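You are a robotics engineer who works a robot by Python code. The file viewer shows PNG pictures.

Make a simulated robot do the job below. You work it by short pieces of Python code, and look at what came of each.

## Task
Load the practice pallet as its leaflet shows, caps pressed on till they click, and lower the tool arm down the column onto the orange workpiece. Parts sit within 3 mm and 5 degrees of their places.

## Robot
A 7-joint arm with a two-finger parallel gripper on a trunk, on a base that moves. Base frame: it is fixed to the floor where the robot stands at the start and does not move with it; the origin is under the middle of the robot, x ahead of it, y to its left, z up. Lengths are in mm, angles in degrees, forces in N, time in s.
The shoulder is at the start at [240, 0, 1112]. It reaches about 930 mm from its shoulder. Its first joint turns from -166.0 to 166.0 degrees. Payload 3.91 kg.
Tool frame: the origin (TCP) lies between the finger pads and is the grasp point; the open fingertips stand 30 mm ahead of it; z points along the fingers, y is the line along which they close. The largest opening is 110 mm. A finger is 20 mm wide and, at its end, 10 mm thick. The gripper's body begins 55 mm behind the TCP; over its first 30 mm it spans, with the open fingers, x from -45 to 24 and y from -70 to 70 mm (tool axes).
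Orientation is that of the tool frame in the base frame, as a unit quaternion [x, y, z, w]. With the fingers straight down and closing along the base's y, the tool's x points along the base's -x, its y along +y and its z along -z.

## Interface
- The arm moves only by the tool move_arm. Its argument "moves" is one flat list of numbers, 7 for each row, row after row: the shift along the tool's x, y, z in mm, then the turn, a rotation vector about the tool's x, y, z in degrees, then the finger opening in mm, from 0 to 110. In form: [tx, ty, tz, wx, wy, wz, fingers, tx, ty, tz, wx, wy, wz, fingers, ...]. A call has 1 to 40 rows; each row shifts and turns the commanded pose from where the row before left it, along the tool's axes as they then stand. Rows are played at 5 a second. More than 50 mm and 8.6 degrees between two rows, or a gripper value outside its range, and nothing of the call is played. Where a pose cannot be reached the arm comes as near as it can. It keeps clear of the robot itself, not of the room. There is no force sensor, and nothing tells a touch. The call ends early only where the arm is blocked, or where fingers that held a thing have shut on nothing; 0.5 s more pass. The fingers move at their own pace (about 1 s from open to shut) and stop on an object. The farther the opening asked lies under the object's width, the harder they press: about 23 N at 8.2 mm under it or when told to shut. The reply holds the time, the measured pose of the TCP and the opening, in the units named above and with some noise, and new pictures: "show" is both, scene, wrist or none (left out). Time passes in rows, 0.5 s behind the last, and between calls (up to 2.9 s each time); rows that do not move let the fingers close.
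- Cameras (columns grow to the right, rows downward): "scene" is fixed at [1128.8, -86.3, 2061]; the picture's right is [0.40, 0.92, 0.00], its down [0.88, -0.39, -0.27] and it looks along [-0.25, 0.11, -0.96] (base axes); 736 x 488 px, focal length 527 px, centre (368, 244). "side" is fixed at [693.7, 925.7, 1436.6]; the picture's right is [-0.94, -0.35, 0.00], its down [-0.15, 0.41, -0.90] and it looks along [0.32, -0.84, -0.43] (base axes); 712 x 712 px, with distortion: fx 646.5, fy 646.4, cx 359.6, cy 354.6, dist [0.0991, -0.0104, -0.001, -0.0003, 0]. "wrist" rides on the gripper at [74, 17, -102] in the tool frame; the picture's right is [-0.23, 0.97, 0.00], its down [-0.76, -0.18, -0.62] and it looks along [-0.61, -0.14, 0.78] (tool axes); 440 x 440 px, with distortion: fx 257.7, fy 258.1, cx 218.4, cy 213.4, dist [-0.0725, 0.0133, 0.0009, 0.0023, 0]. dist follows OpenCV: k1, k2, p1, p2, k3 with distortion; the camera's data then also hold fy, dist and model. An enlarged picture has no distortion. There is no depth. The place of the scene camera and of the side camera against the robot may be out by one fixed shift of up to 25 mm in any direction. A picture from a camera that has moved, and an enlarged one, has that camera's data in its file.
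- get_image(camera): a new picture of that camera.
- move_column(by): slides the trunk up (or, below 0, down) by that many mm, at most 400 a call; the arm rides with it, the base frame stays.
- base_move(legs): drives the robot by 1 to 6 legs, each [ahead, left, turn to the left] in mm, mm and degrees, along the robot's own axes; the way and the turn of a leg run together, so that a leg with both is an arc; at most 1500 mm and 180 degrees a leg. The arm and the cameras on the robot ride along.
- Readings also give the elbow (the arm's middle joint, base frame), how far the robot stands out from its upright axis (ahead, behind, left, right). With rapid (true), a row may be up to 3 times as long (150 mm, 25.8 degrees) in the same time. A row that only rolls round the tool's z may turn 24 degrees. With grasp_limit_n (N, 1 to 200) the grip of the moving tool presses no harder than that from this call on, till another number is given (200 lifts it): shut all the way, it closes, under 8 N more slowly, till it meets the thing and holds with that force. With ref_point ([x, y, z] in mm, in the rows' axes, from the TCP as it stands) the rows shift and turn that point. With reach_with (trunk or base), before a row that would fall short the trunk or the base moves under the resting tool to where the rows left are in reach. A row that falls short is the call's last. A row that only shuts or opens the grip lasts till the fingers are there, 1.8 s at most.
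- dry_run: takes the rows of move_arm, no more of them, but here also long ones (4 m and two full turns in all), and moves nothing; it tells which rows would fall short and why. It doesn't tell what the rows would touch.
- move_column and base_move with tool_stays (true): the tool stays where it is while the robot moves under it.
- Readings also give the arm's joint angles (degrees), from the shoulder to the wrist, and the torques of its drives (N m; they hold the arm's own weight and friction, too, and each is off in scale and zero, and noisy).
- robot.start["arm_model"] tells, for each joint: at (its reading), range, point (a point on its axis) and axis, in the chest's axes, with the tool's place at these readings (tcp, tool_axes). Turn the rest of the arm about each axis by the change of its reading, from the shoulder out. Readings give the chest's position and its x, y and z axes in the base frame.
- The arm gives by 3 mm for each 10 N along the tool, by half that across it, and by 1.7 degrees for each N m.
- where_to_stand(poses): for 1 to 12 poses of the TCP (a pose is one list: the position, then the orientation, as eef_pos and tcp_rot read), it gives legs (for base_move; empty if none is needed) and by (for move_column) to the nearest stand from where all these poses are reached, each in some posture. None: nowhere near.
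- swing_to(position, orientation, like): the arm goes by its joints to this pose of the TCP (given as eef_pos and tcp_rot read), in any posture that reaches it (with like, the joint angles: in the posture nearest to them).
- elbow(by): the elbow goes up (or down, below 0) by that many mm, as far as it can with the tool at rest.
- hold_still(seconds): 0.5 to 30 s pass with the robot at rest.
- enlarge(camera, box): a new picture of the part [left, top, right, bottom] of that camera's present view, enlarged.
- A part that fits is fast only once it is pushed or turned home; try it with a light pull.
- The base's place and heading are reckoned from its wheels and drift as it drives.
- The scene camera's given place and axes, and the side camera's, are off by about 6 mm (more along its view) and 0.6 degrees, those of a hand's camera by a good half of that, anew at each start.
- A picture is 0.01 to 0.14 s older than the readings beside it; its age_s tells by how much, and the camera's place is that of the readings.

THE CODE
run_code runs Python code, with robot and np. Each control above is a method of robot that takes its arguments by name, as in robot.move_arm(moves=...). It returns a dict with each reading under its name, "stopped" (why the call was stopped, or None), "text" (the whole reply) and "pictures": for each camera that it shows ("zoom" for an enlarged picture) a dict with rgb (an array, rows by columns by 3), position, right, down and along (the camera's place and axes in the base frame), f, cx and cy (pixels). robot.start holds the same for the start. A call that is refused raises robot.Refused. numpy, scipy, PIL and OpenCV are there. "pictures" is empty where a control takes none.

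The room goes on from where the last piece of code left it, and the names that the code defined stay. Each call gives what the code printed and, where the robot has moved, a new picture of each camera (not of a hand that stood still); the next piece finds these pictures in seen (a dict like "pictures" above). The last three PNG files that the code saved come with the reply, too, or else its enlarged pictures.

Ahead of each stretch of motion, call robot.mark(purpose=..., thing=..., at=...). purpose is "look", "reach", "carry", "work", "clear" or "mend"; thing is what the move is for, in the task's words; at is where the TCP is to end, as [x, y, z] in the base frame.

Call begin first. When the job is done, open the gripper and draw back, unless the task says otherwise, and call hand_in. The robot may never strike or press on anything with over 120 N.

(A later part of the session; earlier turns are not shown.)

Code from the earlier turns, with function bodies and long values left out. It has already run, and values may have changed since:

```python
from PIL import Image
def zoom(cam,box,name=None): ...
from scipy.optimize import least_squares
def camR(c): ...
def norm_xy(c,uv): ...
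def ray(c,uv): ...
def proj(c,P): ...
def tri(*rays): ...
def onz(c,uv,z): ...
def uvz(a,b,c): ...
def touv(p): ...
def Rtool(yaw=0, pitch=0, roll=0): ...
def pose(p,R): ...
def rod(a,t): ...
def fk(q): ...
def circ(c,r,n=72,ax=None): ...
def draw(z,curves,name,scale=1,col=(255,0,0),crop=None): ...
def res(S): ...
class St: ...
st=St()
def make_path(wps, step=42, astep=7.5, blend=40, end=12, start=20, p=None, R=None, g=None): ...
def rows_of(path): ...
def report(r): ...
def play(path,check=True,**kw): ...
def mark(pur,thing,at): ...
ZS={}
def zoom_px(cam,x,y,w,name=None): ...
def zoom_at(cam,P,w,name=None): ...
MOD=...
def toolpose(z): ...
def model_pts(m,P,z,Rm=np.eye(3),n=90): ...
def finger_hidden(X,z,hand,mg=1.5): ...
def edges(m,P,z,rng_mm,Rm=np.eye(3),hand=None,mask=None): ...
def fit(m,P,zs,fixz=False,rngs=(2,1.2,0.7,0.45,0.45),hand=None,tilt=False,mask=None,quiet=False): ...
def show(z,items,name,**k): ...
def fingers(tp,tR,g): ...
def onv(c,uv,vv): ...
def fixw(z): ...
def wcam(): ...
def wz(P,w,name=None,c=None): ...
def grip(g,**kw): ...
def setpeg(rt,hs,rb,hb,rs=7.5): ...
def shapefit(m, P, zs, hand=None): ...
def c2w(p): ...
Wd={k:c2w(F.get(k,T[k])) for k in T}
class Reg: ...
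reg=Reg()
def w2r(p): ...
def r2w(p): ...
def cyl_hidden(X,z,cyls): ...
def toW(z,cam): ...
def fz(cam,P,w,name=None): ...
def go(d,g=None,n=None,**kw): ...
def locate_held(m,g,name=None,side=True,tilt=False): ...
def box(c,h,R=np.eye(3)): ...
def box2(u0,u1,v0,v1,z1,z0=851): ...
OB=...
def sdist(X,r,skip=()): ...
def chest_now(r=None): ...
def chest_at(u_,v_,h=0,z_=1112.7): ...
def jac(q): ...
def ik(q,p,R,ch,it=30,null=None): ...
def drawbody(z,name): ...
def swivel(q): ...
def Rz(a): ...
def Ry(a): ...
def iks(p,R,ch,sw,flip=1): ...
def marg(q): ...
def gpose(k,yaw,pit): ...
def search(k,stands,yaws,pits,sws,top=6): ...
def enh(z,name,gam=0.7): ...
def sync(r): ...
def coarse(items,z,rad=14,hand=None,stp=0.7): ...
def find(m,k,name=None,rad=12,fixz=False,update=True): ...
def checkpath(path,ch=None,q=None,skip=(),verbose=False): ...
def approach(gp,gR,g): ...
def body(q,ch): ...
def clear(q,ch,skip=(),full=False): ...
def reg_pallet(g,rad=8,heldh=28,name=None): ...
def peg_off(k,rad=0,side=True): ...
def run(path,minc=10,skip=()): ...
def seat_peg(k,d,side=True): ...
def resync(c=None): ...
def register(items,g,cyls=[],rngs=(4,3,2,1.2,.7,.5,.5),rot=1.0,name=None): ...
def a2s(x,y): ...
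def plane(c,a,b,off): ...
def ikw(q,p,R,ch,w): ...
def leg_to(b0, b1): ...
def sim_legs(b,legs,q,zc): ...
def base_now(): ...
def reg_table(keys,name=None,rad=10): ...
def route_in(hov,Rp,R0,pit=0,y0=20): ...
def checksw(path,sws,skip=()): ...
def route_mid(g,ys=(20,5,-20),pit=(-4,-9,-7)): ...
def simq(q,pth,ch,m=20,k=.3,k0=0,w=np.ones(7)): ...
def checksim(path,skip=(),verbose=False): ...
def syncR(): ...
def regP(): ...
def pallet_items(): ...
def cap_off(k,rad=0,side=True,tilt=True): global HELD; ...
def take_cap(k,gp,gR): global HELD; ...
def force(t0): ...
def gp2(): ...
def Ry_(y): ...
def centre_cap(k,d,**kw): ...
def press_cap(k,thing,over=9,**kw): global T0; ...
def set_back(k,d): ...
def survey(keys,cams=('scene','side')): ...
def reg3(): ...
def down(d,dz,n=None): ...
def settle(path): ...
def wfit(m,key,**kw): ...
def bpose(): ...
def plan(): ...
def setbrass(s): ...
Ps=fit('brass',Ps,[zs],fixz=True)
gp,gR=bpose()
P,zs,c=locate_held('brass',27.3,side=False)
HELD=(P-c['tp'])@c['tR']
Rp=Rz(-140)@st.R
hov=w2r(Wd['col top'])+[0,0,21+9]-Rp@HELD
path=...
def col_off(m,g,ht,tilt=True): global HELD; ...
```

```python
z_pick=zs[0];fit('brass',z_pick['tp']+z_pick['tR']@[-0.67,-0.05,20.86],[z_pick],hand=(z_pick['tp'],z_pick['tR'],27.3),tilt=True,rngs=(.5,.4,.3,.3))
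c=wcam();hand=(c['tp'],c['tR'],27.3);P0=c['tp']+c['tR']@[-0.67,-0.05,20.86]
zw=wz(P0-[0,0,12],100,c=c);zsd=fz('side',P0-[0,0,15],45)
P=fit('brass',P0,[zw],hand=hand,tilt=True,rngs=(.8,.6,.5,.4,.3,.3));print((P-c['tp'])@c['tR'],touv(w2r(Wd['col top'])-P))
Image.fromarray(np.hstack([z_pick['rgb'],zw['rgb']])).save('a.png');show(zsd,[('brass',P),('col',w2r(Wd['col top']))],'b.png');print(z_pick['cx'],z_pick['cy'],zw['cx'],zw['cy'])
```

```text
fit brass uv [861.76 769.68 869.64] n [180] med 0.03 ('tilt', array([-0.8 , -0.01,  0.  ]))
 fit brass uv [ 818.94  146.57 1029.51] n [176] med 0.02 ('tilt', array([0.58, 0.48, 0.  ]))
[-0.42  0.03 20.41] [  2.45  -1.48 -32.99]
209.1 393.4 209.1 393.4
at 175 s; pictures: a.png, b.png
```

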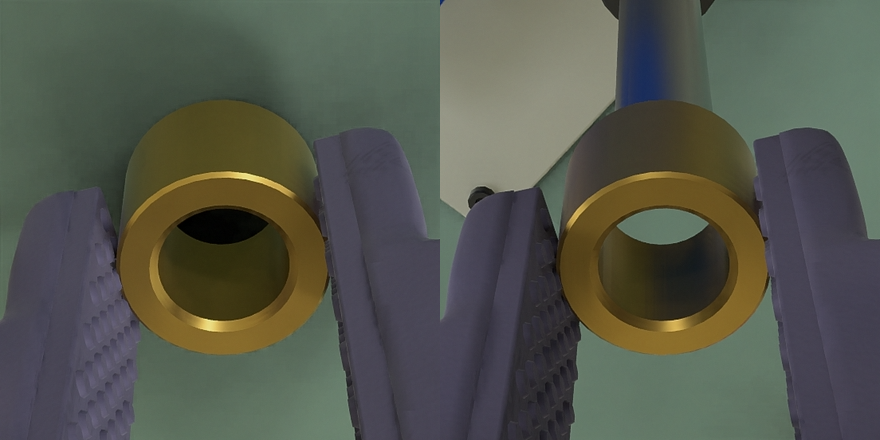

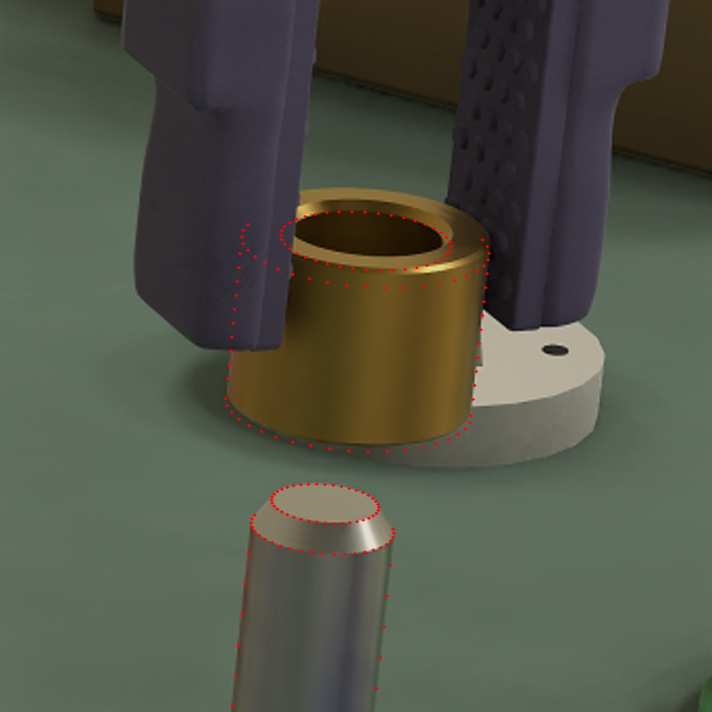

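```python
setbrass(0.966);MOD['brass']['circ'][2]=(-20.3,13.52);HELD=np.array([0.2,0.15,19.3])
d=col_off('brass',27,21,tilt=False)
down(d,-d[2]-21-3);d=col_off('brass',27,21,tilt=False)
```

```text
coarse [0.11 0.26 0.  ]
 reg t [-16.3    6.5   -1.61] rot [ 0.17  0.07 -0.24] n [240, 235, 98, 244, 72] med 0.01
 fit brass uv [ 818.24  147.46 1031.45] n [177, 150] med 0.11 
 held [ 0.65  0.36 18.47] tool err [0. 0. 0.]
d [  3.14  -2.35 -34.91]
t 176.3 stopped None tcp uv [ 818.97  142.9  1040.5 ] err [-2.64 -1.48  1.5 ] [ 0.04 -0.12 -0.2 ] open 26.1
  q [-34.1, 99.8, 81.6, 124.9, 77.4, 91.1, 142.4] elbow [ 675.95  475.04 1230.5 ] chest [ 343.52  181.77 1163.9 ] tq [-0.44, 13.53, -8.62, -2.09, 0.08, -0.05, -0.12]
 coarse [-1.45  0.37  0.  ]
 reg t [-17.81   7.01  -1.74] rot [ 0.14  0.16 -0.29] n [239, 235, 86, 243, 62] med 0.01
 fit brass uv [ 818.42  145.18 1020.79] n [179, 134] med 0.07 
 held [ 0.66  0.35 18.5 ] tool err [-2.91  0.11  0.29]
d [  1.59   0.4  -24.53]
at 176 s; pictures: scene, wrist, side, a.png, b.png, c.png
```

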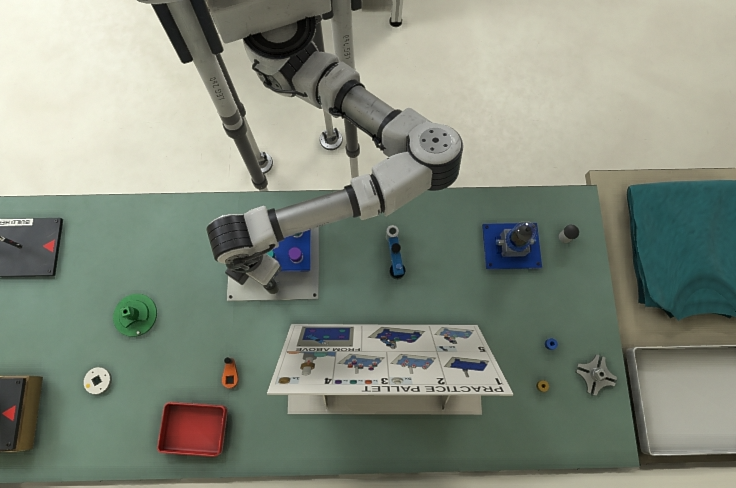

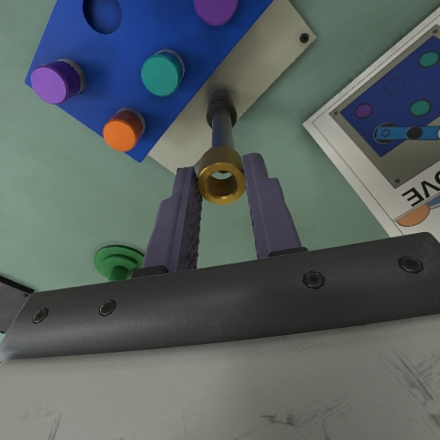

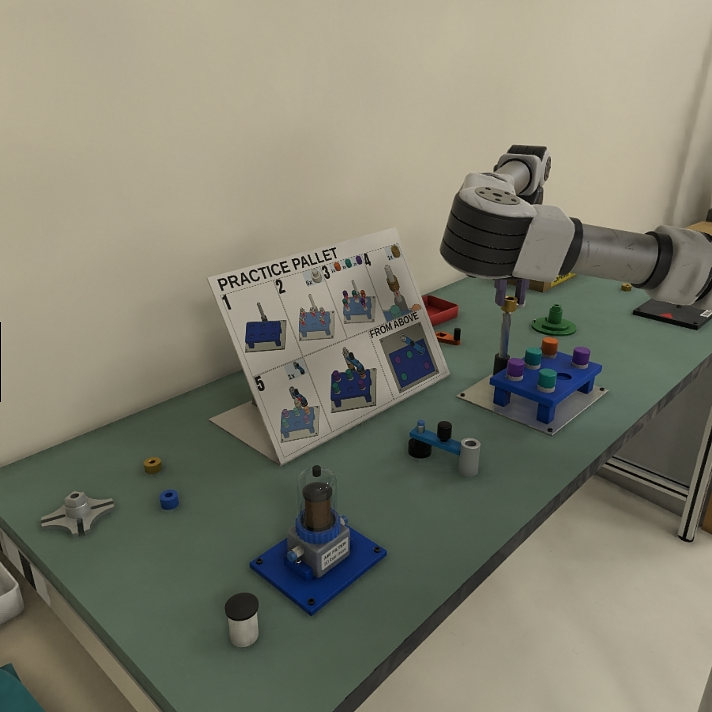

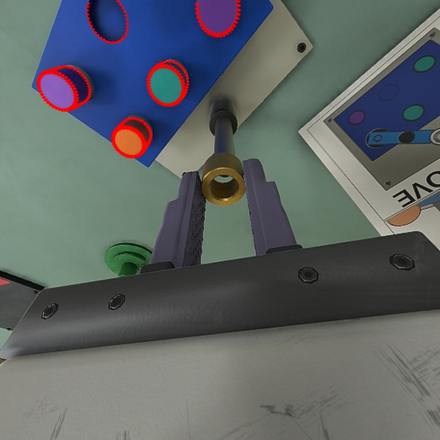

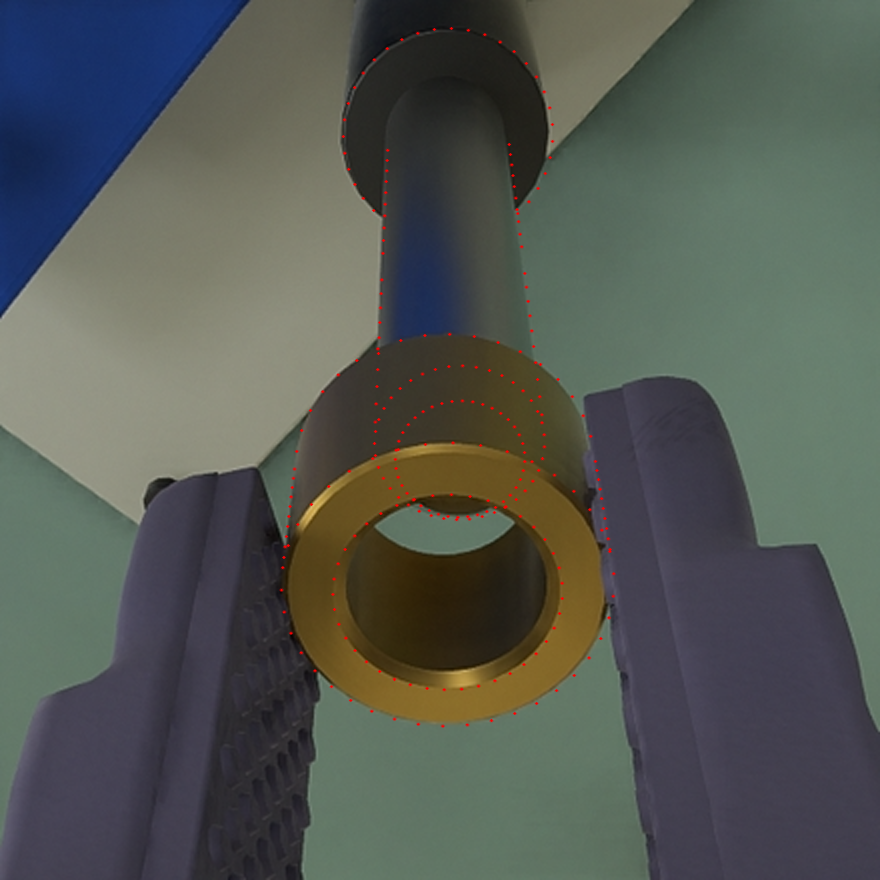

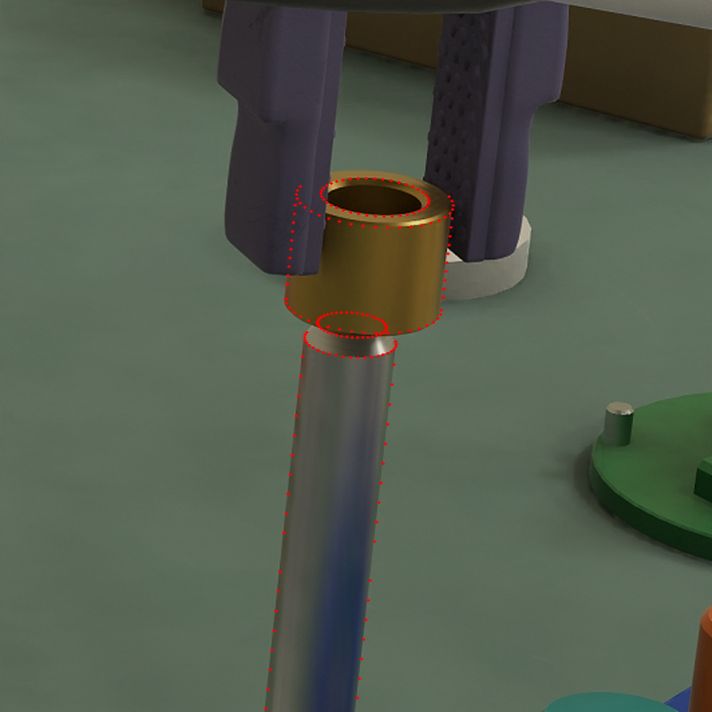

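```python
T0=np.array(st.last['joint torques']);dxy=d*[.75,.75,0];p=st.p.copy()
play([(p+dxy-[0,0,z_],st.R,0) for z_ in (1.5,5,10,16,23,30,30)]);force(T0)
d=col_off('brass',27,21,tilt=False)
c=wcam();P0=c['tp']+c['tR']@HELD;fit('brass',P0,[wz(P0-[0,0,12],100,c=c)],hand=(c['tp'],c['tR'],27),tilt=True,rngs=(.8,.6,.5,.4,.3,.3));
```

```text
t 177.9 stopped None tcp uv [ 819.5   145.29 1010.7 ] err [-0.4   0.48  1.41] [-0.06  0.01 -0.2 ] open 26.1
  q [-33.9, 97.8, 85.5, 125.4, 81.1, 89.1, 142.3] elbow [ 681.09  475.45 1215.6 ] chest [ 343.26  181.88 1163.9 ] tq [0.3, 13.7, -8.59, -2.53, 0.51, -0.23, 0.08]
  force by the hand (u,v,z) [ 1.84 -1.34 -0.92]
 coarse [ 0.27 -1.95  0.  ]
 reg t [-17.37   5.52  -1.21] rot [ 0.27  0.09 -0.29] n [241, 239, 243, 59] med 0.02
 fit brass uv [820.73 143.8  991.03] n [185, 102] med 0.07 
 held [ 0.21  0.19 19.38] tool err [ 0.86 -1.34  1.12]
d [-0.4   0.08  5.87]
 fit brass uv [820.85 143.65 990.73] n [185] med 0.03 ('tilt', array([0.44, 0.34, 0.  ]))
at 178 s; pictures: scene, wrist, side, a.png, b.png, c.png
```

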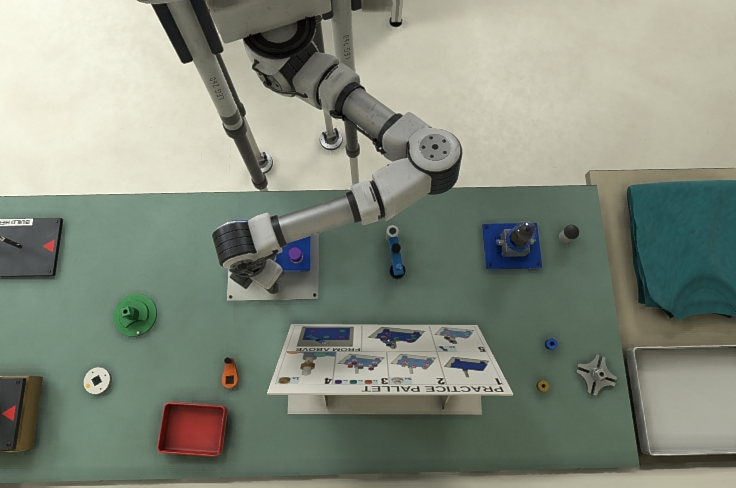

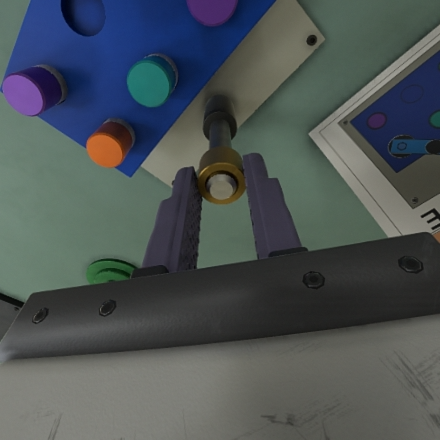

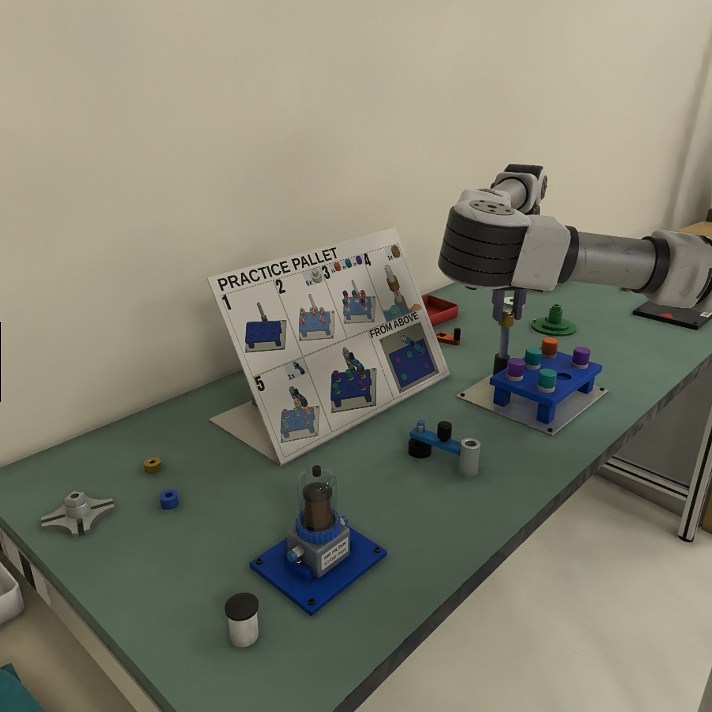

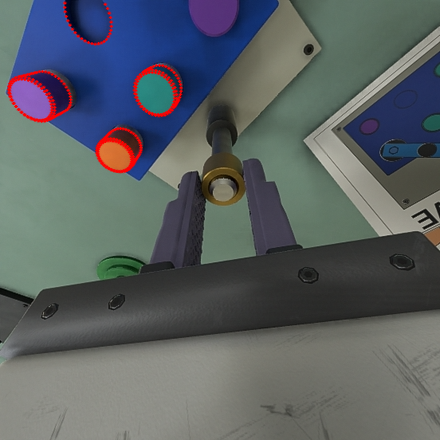

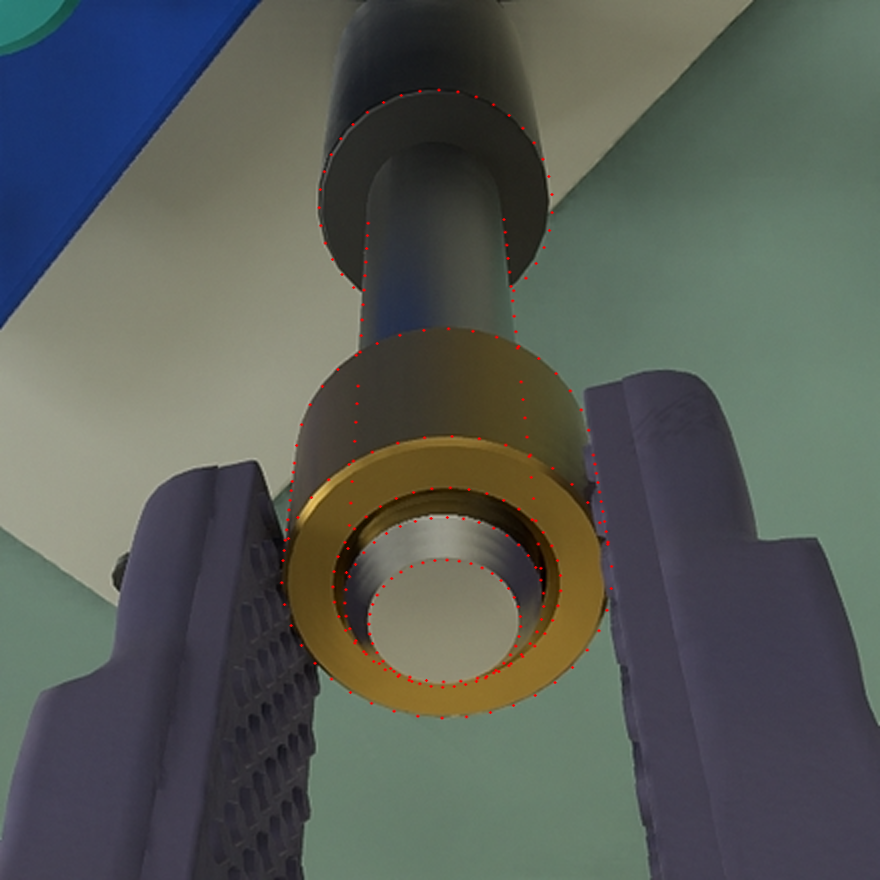

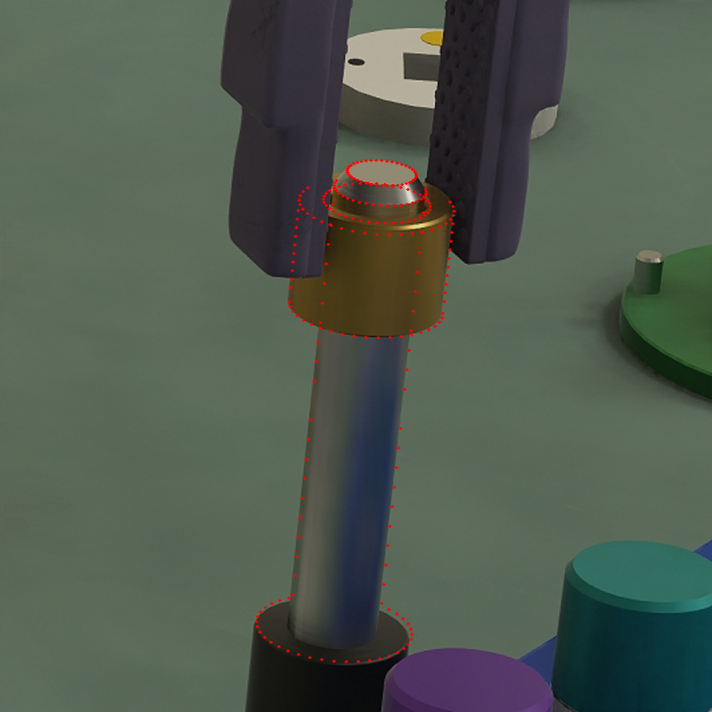

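```python
dz=69-d[2]-0.5;p=st.p.copy();sh=uvz(-.45,.25,0)
play([(p+sh-[0,0,dz*a],st.R,0) for a in (.1,.28,.48,.68,.84,.94,1,1)]);force(T0)
c=wcam();P,zs,c=locate_held('brass',27,side=False);print(touv(w2r(Wd['col top'])-P))
fz('side',w2r(Wd['col top'])-[0,0,50],90,'a.png');enh(wz(P-[0,0,15],110),'b.png')
```

```text
t 179.6 stopped None tcp uv [819.97 144.4  946.5 ] err [-0.33  0.69 -1.29] [-0.09 -0.22 -0.2 ] open 26.1
  q [-33.5, 93.8, 93.9, 126.2, 89.5, 84.5, 141.4] elbow [ 680.89  480.35 1185.4 ] chest [ 343.17  181.84 1164.1 ] tq [0.74, 13.5, -8.13, -0.9, -0.07, -0.01, 0.05]
  force by the hand (u,v,z) [-2.22 -1.34 -0.05]
 fit brass uv [820.09 144.6  926.97] n [138] med 0.04 
 held [ 0.2   0.17 19.34] tool err [-0.27  0.61 -1.47]
[ 0.24 -0.72 69.94]
at 180 s; pictures: scene, wrist, side, a.png, b.png
```

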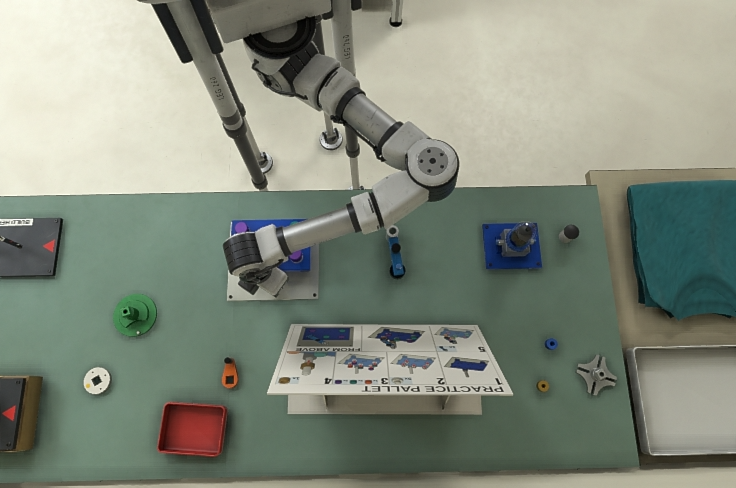

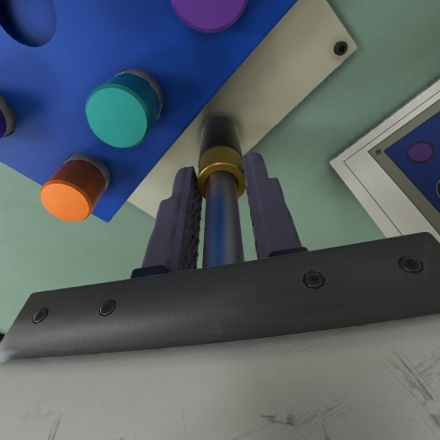

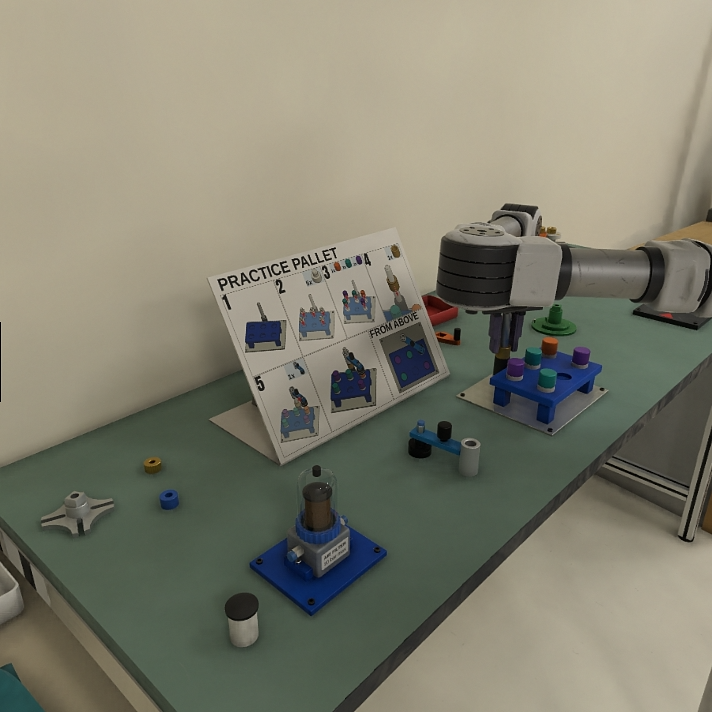

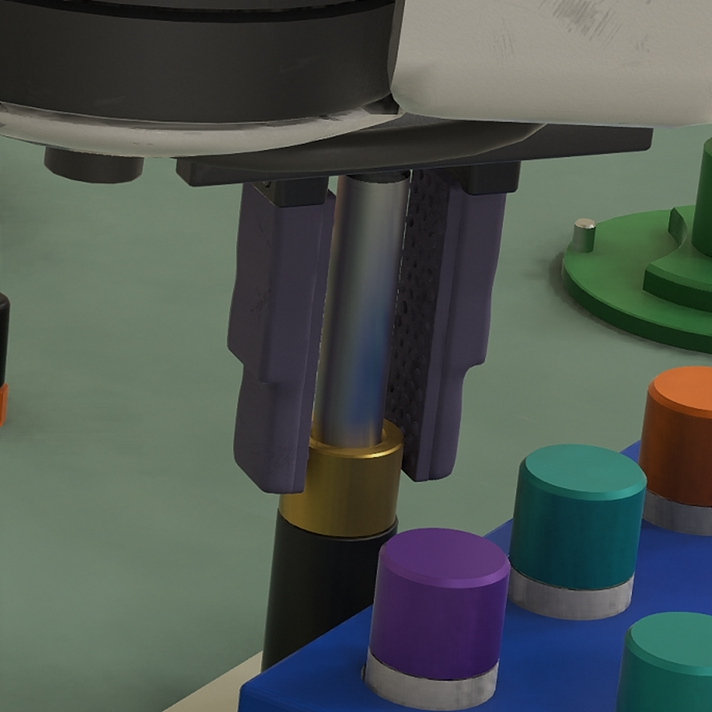

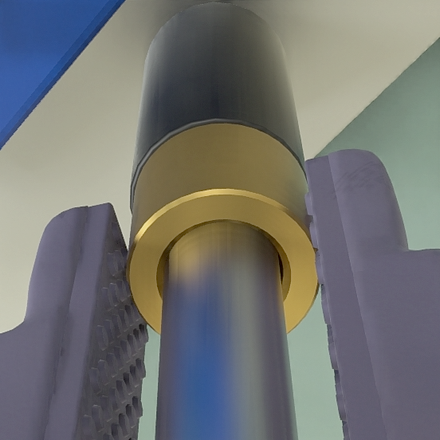

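```python
resync();reg3()
def shapefit2(m,P,zs,its=3):
    for it in range(its):
        P=fit(m,P,zs,quiet=True,rngs=(1.2,.8,.6));E=[edges(m,P,z,0.7 if it==0 else .5) for z in zs];cs=MOD[m]['circ'];n_=len(cs)
        def f(x):
            out=[]
            for z,(X,e,n,k_) in zip(zs,E):
                Y=X.copy();r=np.hypot(X[:,0],X[:,1]);w=np.zeros(len(X))
                for i,(dz,rr) in enumerate(cs):
                    s=(abs(X[:,2]-dz)<1e-4)&(abs(r-rr)<1e-3);Y[s,:2]*=1+x[3+i]/rr;w[s]=1
                    if i: Y[s,2]+=x[3+n_+i]
                out.append(((proj(z,Y+P+x[:3])-e)*n).sum(1)*k_*w)
            return np.concatenate(out+[x*0.05])
        so=least_squares(f,np.zeros(3+2*n_),loss='cauchy',f_scale=.1);x=so.x;P=P+x[:3]
        print(m,touv(P),[(round(float(dz+(x[3+n_+i] if i else 0)),2),round(float(rr+x[3+i]),2)) for i,(dz,rr) in enumerate(cs)],'%.2f'%np.median(abs(so.fun)));break
    return P
MOD['tsl']=dict(prof=[(0,13.6),(-.6,14.2),(-50,14.2)],circ=[(0,9.4),(-.6,14.2),(-49.5,14.2)],lines=[(-2,-48,14.2)])
MOD['head']=dict(prof=[(12,8),(0,8),(-.001,18.3),(-15,18.3)],circ=[(-.001,18.3),(-14.5,18.3)],lines=[(-1,-14,18.3)])
MOD['knob']=dict(prof=[(0,9.5),(-1,10.9),(-2,11.3),(-21,11.3)],circ=[(-1,10.9),(-20,11.3)],lines=[(-3,-19,11.3)])
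MOD['nip']=dict(prof=[(0,5.2),(-.4,5.5),(-7,5.5)],circ=[(-.2,5.35)],lines=[(-1,-5,5.5)])
def zw2(key): return [toW(ZS[key][0],'scene'),toW(ZS[key][1],'side')]
Ps=shapefit2('tsl',Wd['sleeve top'],zw2('sleeve top'));Pk=shapefit2('knob',Wd['knob top'],zw2('knob top'));Pn=shapefit2('nip',Wd['nipple top'],zw2('nipple top'))
Ph=np.r_[Pn[:2],Ps[2]-35];Ph=shapefit2('head',Ph,zw2('nipple top'))
its=[('tsl',Ps),('knob',Pk),('nip',Pn),('head',Ph)]
print([touv(P-Ps) for m,P in its],np.linalg.norm((Pn-Ps)[:2]))
show(zw2('knob top')[0],its,'a.png');show(fz('side',w2r(Pk)-[0,0,33],90),[(m,w2r(P)) for m,P in its],'b.png');
```

```text
tsl [719.19 415.64 901.47] [(0.0, 9.3), (-0.6, 14.0), (-49.8, 14.16)] 0.04
knob [763.02 421.11 917.45] [(-1.0, 10.81), (-20.74, 10.78)] 0.04
nip [803.39 426.32 907.76] [(-0.2, 5.47)] 0.11
head [803.67 425.85 868.39] [(-0.0, 18.3), (-15.48, 18.45)] 0.04
[array([0., 0., 0.]), array([43.83,  5.47, 15.98]), array([84.2 , 10.68,  6.28]), array([ 84.48,  10.21, -33.08])] 84.87522911730561
at 180 s; pictures: a.png, b.png
```

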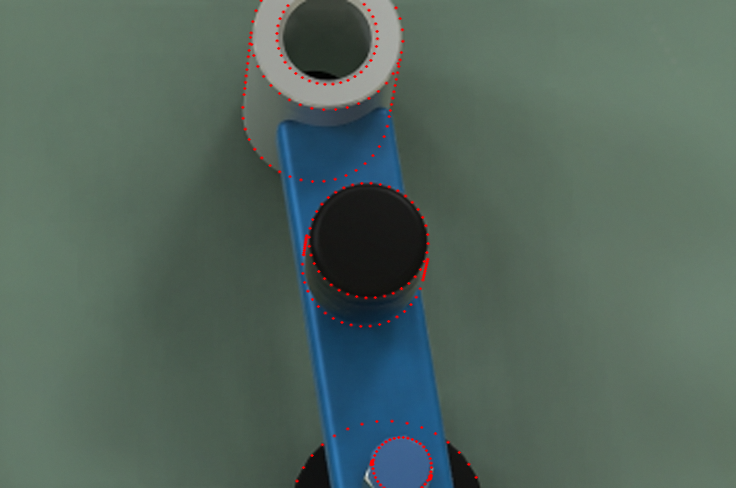

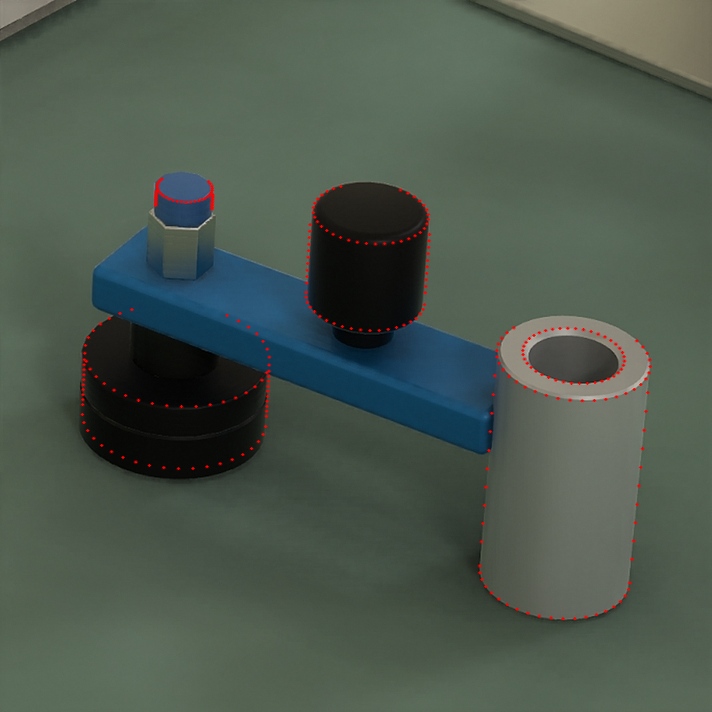

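```python
print(reg)
print(OB)
print({k:np.round(touv(w2r(v)),1) for k,v in Wd.items()})
print(MOD)
print([np.round(touv(w2r(p)),1) for p in (Ps,Pk,Pn,Ph)])
```

```text
<Reg object at 0x7f4a8ff01010>
{'leaf': (array([1074.52,  -24.19,  987.3 ]), array([211.37, 151.01,   3.  ]), array([[ 0.41,  0.46,  0.79],
       [ 0.91, -0.21, -0.35],
       [ 0.  ,  0.87, -0.5 ]])), 'wall': (array([1220.14, -506.78, 1247.45]), array([  74.5, 1500. , 1250. ]), array([[ 0.92,  0.38,  0.  ],
       [-0.38,  0.92,  0.  ],
       [ 0.  ,  0.  ,  1.  ]])), 'tray': (array([1047.68, -448.43,  870.78]), array([62.5, 72.5, 19.5]), array([[ 0.92,  0.38,  0.  ],
       [-0.38,  0.92,  0.  ],
       [ 0.  ,  0.  ,  1.  ]])), 'crank': (array([ 963.47, -340.81,  870.78]), array([37.5, 20. , 19.5]), array([[ 0.92,  0.38,  0.  ],
       [-0.38,  0.92,  0.  ],
       [ 0.  ,  0.  ,  1.  ]])), 'filter': (array([959.79, 354.17, 922.88]), array([35., 35., 72.]), array([[ 0.92,  0.38,  0.  ],
       [-0.38,  0.92,  0.  ],
       [ 0.  ,  0.  ,  1.  ]])), 'filterb': (array([958.84, 351.88, 858.37]), array([55. , 67.5,  7. ]), array([[ 0.92,  0.38,  0.  ],
       [-0.38,  0.92,  0.  ],
       [ 0.  ,  0.  ,  1.  ]])), 'bottle': (array([986.85, 477.3 , 878.22]), array([22.5, 25. , 27. ]), array([[ 0.92,  0.38,  0.  ],
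       [-0.38,  0.92,  0.  ],
       [ 0.  ,  0.  ,  1.  ]])), 'green': (array([ 758.91, -502.93,  878.22]), array([45., 45., 27.]), array([[ 0.92,  0.38,  0.  ],
       [-0.38,  0.92,  0.  ],
       [ 0.  ,  0.  ,  1.  ]])), 'star': (array([1293.43,  387.31,  868.29]), array([47.5, 50. , 17. ]), array([[ 0.92,  0.38,  0.  ],
       [-0.38,  0.92,  0.  ],
       [ 0.  ,  0.  ,  1.  ]])), 'column': (array([ 827.09, -193.19,  924.87]), array([ 8.5,  8.5, 74. ]), array([[ 0.92,  0.38,  0.  ],
       [-0.38,  0.92,  0.  ],
       [ 0.  ,  0.  ,  1.  ]])), 'pallet': (array([ 744.89, -159.51,  895.59]), array([59. , 91. , 44.5]), array([[ 0.92,  0.38,  0.  ],
       [-0.38,  0.92,  0.  ],
       [ 0.  ,  0.  ,  1.  ]])), 'sample': (array([ 832.32, -856.03,  912.96]), array([ 90., 125.,  62.]), array([[ 0.92,  0.38,  0.  ],
       [-0.38,  0.92,  0.  ],
       [ 0.  ,  0.  ,  1.  ]])), 'gus1': (array([1081.79, -166.43,  951.44]), array([ 10.,   4., 105.]), array([[ 0.88,  0.38, -0.29],
       [-0.37,  0.92,  0.12],
       [ 0.31,  0.  ,  0.95]])), 'gus2': (array([1184.17,   64.03,  951.44]), array([ 10.,   4., 105.]), array([[ 0.88,  0.38, -0.29],
       [-0.37,  0.92,  0.12],
       [ 0.31,  0.  ,  0.95]])), 'table': (array([ 852.8 , -339.36,  836.04]), array([324. , 913.5,  15.5]), array([[ 0.92,  0.38,  0.  ],
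       [-0.38,  0.92,  0.  ],
       [ 0.  ,  0.  ,  1.  ]])), 'toolarm': (array([868.26,  95.54, 885.17]), array([65., 24., 34.]), array([[ 0.92,  0.38,  0.  ],
       [-0.38,  0.92,  0.  ],
       [ 0.  ,  0.  ,  1.  ]])), 'nut': (array([1267.25,  267.58,  859.86]), array([12.5, 12.5,  8.5]), array([[ 0.92,  0.38,  0.  ],
       [-0.38,  0.92,  0.  ],
       [ 0.  ,  0.  ,  1.  ]])), 'build': (array([ 498.63, -727.87,  905.52]), array([ 90. , 135. ,  54.5]), array([[ 0.92,  0.38,  0.  ],
       [-0.38,  0.92,  0.  ],
       [ 0.  ,  0.  ,  1.  ]]))}
{'col top': array([819.7, 144.9, 996.4]), 'pegA top': array([733.8, -61.2, 877.5]), 'hole far R': array([759.7,  84.2, 905.7]), 'hole far M': array([760.1, 144.2, 905.5]), 'hole far L': array([760.6, 204.2, 905.3]), 'hole near R': array([699.7,  84.7, 905.6]), 'hole near M': array([700.1, 144.7, 905.3]), 'hole near L': array([700.6, 204.7, 905.1]), 'screw nl': array([667.2, 240.6, 855.7]), 'screw fl': array([839. , 239.9, 856.1]), 'plate fl': array([847.1, 248.6, 853.1]), 'plate nl': array([658.6, 249.2, 852.7]), 'purple1 top': array([768.3, 316.2, 873.3]), 'teal2 top': array([1104.2, -146.7,  873.8]), 'orange top': array([685.1, 584. , 872.3]), 'pegB top': array([804.5, 544.7, 877.1]), 'sleeve top': array([704. , 421.9, 899. ]), 'knob top': array([747.6, 427. , 914.8]), 'nipple top': array([788.3, 431.5, 905.1]), 'brass top': array([860.1, 768.7, 870.2]), 'blue top': array([964.1, 766.5, 865.6]), 'nut top': array([1054. ,  737.5,  863.4]), 'pegC top': array([1153.8,  620.1,  878.3]), 'pegD top': array([1141.7,  755.2,  877.6]), 'teal1 top': array([1077. ,  664.6,  873.8]), 'leaf top L': array([1067. ,  603. , 1115.3]), 'leaf top R': array([1053.1,  183.6, 1114.7]), 'leaf bot L': array([917.4, 606.1, 854.8]), 'leaf bot R':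 array([904.3, 186.8, 855.1]), 'leaf foot L': array([1109.3,  600.7,  852.4]), 'pegE top': array([1087.9,  127.7,  878.4]), 'purple2 top': array([1160.5,  317.3,  873.7])}
{'peg': {'prof': [(0, 6.18), (-1.5, 7.5), (-14, 7.5), (-14.001, 14), (-26.5, 14), (-27.5, 13)], 'circ': [(0, 6.18), (-14.001, 14), (-26.5, 14)], 'lines': [(-14, -26.5, 14)]}, 'cap': {'prof': [(0, 12.8), (-1.2, 14), (-24, 14)], 'circ': [(0, 12.8), (-1.2, 14), (-23.5, 14)], 'lines': [(-1.2, -23.5, 14)]}, 'hole': {'prof': None, 'circ': [(0, 14.55)], 'lines': []}, 'pegin': {'prof': [(0, 6.18), (-1.5, 7.5), (-14, 7.5), (-14.001, 14), (-26.5, 14), (-27.5, 13)], 'circ': [(0, 6.18), (-14.001, 14)], 'lines': [(-14, -20, 14)]}, 'brass': {'prof': [(0, 13.041), (-0.5, 13.524), (-20.285999999999998, 13.524)], 'circ': [(0, 9.3219), (-0.5, 13.524), (-20.3, 13.52)], 'lines': [(-1, -19.32, 13.524)]}, 'col': {'prof': [(0, 6), (-3, 8), (-90, 8), (-90.001, 14), (-140, 14)], 'circ': [(0, 6), (-3, 8), (-90.001, 14)], 'lines': [(-3, -45, 8), (-45, -88, 8)]}, 'tsl': {'prof': [(0, 13.6), (-0.6, 14.2), (-50, 14.2)], 'circ': [(0, 9.4), (-0.6, 14.2), (-49.5, 14.2)], 'lines': [(-2, -48, 14.2)]}, 'head': {'prof': [(12, 8), (0, 8), (-0.001, 18.3), (-15, 18.3)], 'circ': [(-0.001, 18.3), (-14.5, 18.3)], 'lines': [(-1, -14, 18.3)]}, 'knob': {'prof': [(0, 9.5), (-1, 10.9), (-2, 11.3), (-21, 11.3)], 'circ': [(-1, 10.9), (-20, 11.3)], 'lines': [(-3, -19, 11.3)]}, 'nip': {'prof': [(0, 5.2), (-0.4, 5.5), (-7, 5.5)], 'circ': [(-0.2, 5.35)], 'lines': [(-1, -5, 5.5)]}}
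[array([703.8, 421.8, 898.3]), array([747.6, 427. , 914.4]), array([788. , 431.9, 904.8]), array([788.4, 431.3, 865.4])]
at 180 s; pictures: none, as the robot has not moved
```

```python
r=robot.get_image(camera='scene');Image.fromarray(r['pictures']['scene']['rgb']).save('sc.png')
r=robot.get_image(camera='side');Image.fromarray(r['pictures']['side']['rgb']).save('sd.png')
Lc=w2r((Wd['leaf top L']+Wd['leaf top R']+Wd['leaf bot L']+Wd['leaf bot R'])/4)
z=fz('scene',Lc,480,'leaf.png')
```

```text
at 180 s; pictures: sc.png, sd.png, leaf.png
```

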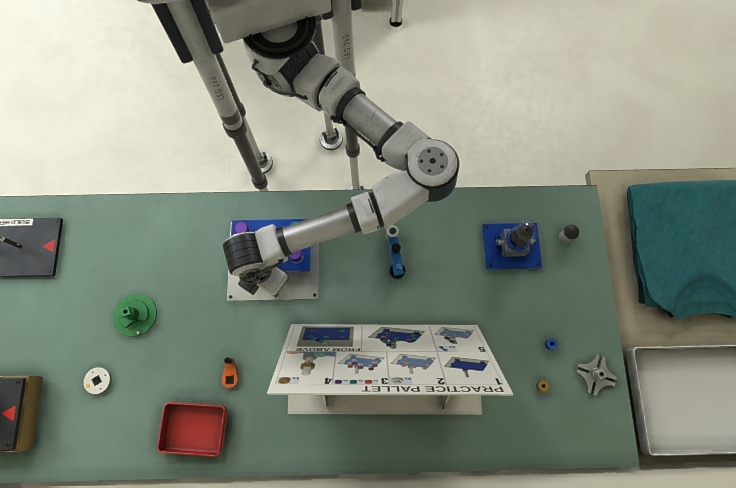

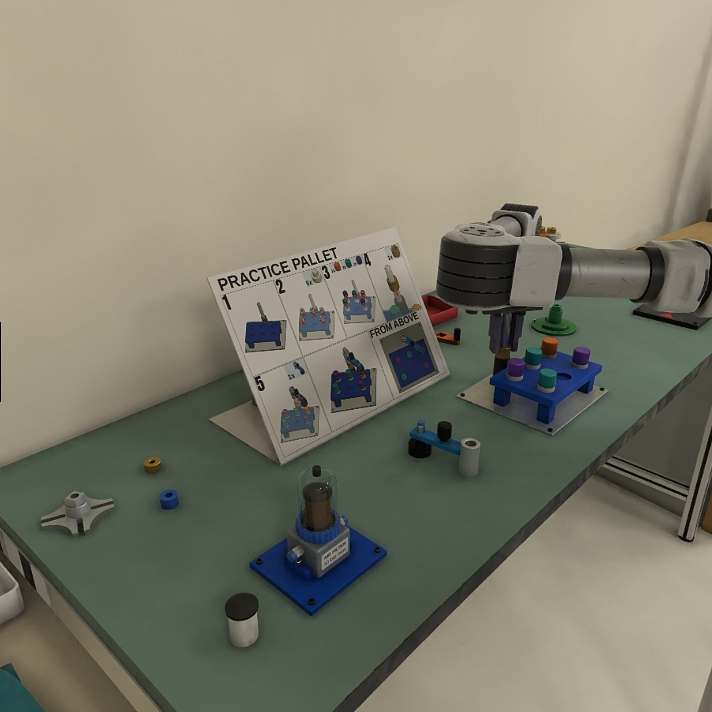

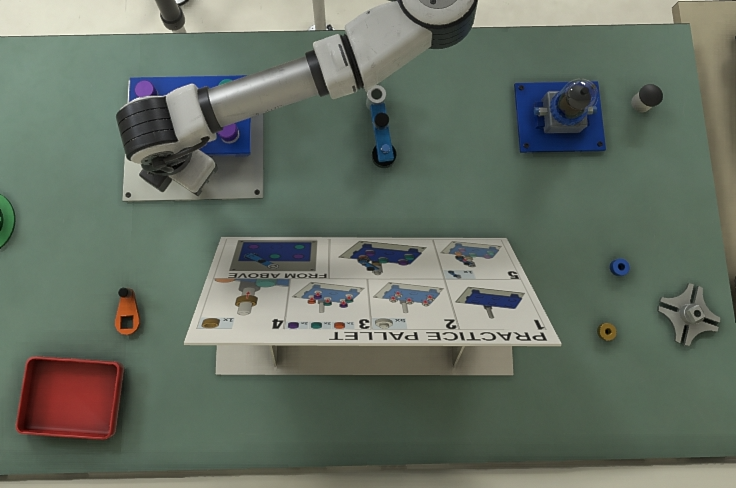

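```python
z=zoom_px('side',385,360,140,'a.png')
z=zoom_px('side',300,405,100,'b.png')
z=zoom_px('side',444,446,90,'c.png')
```

```text
at 180 s; pictures: a.png, b.png, c.png
```

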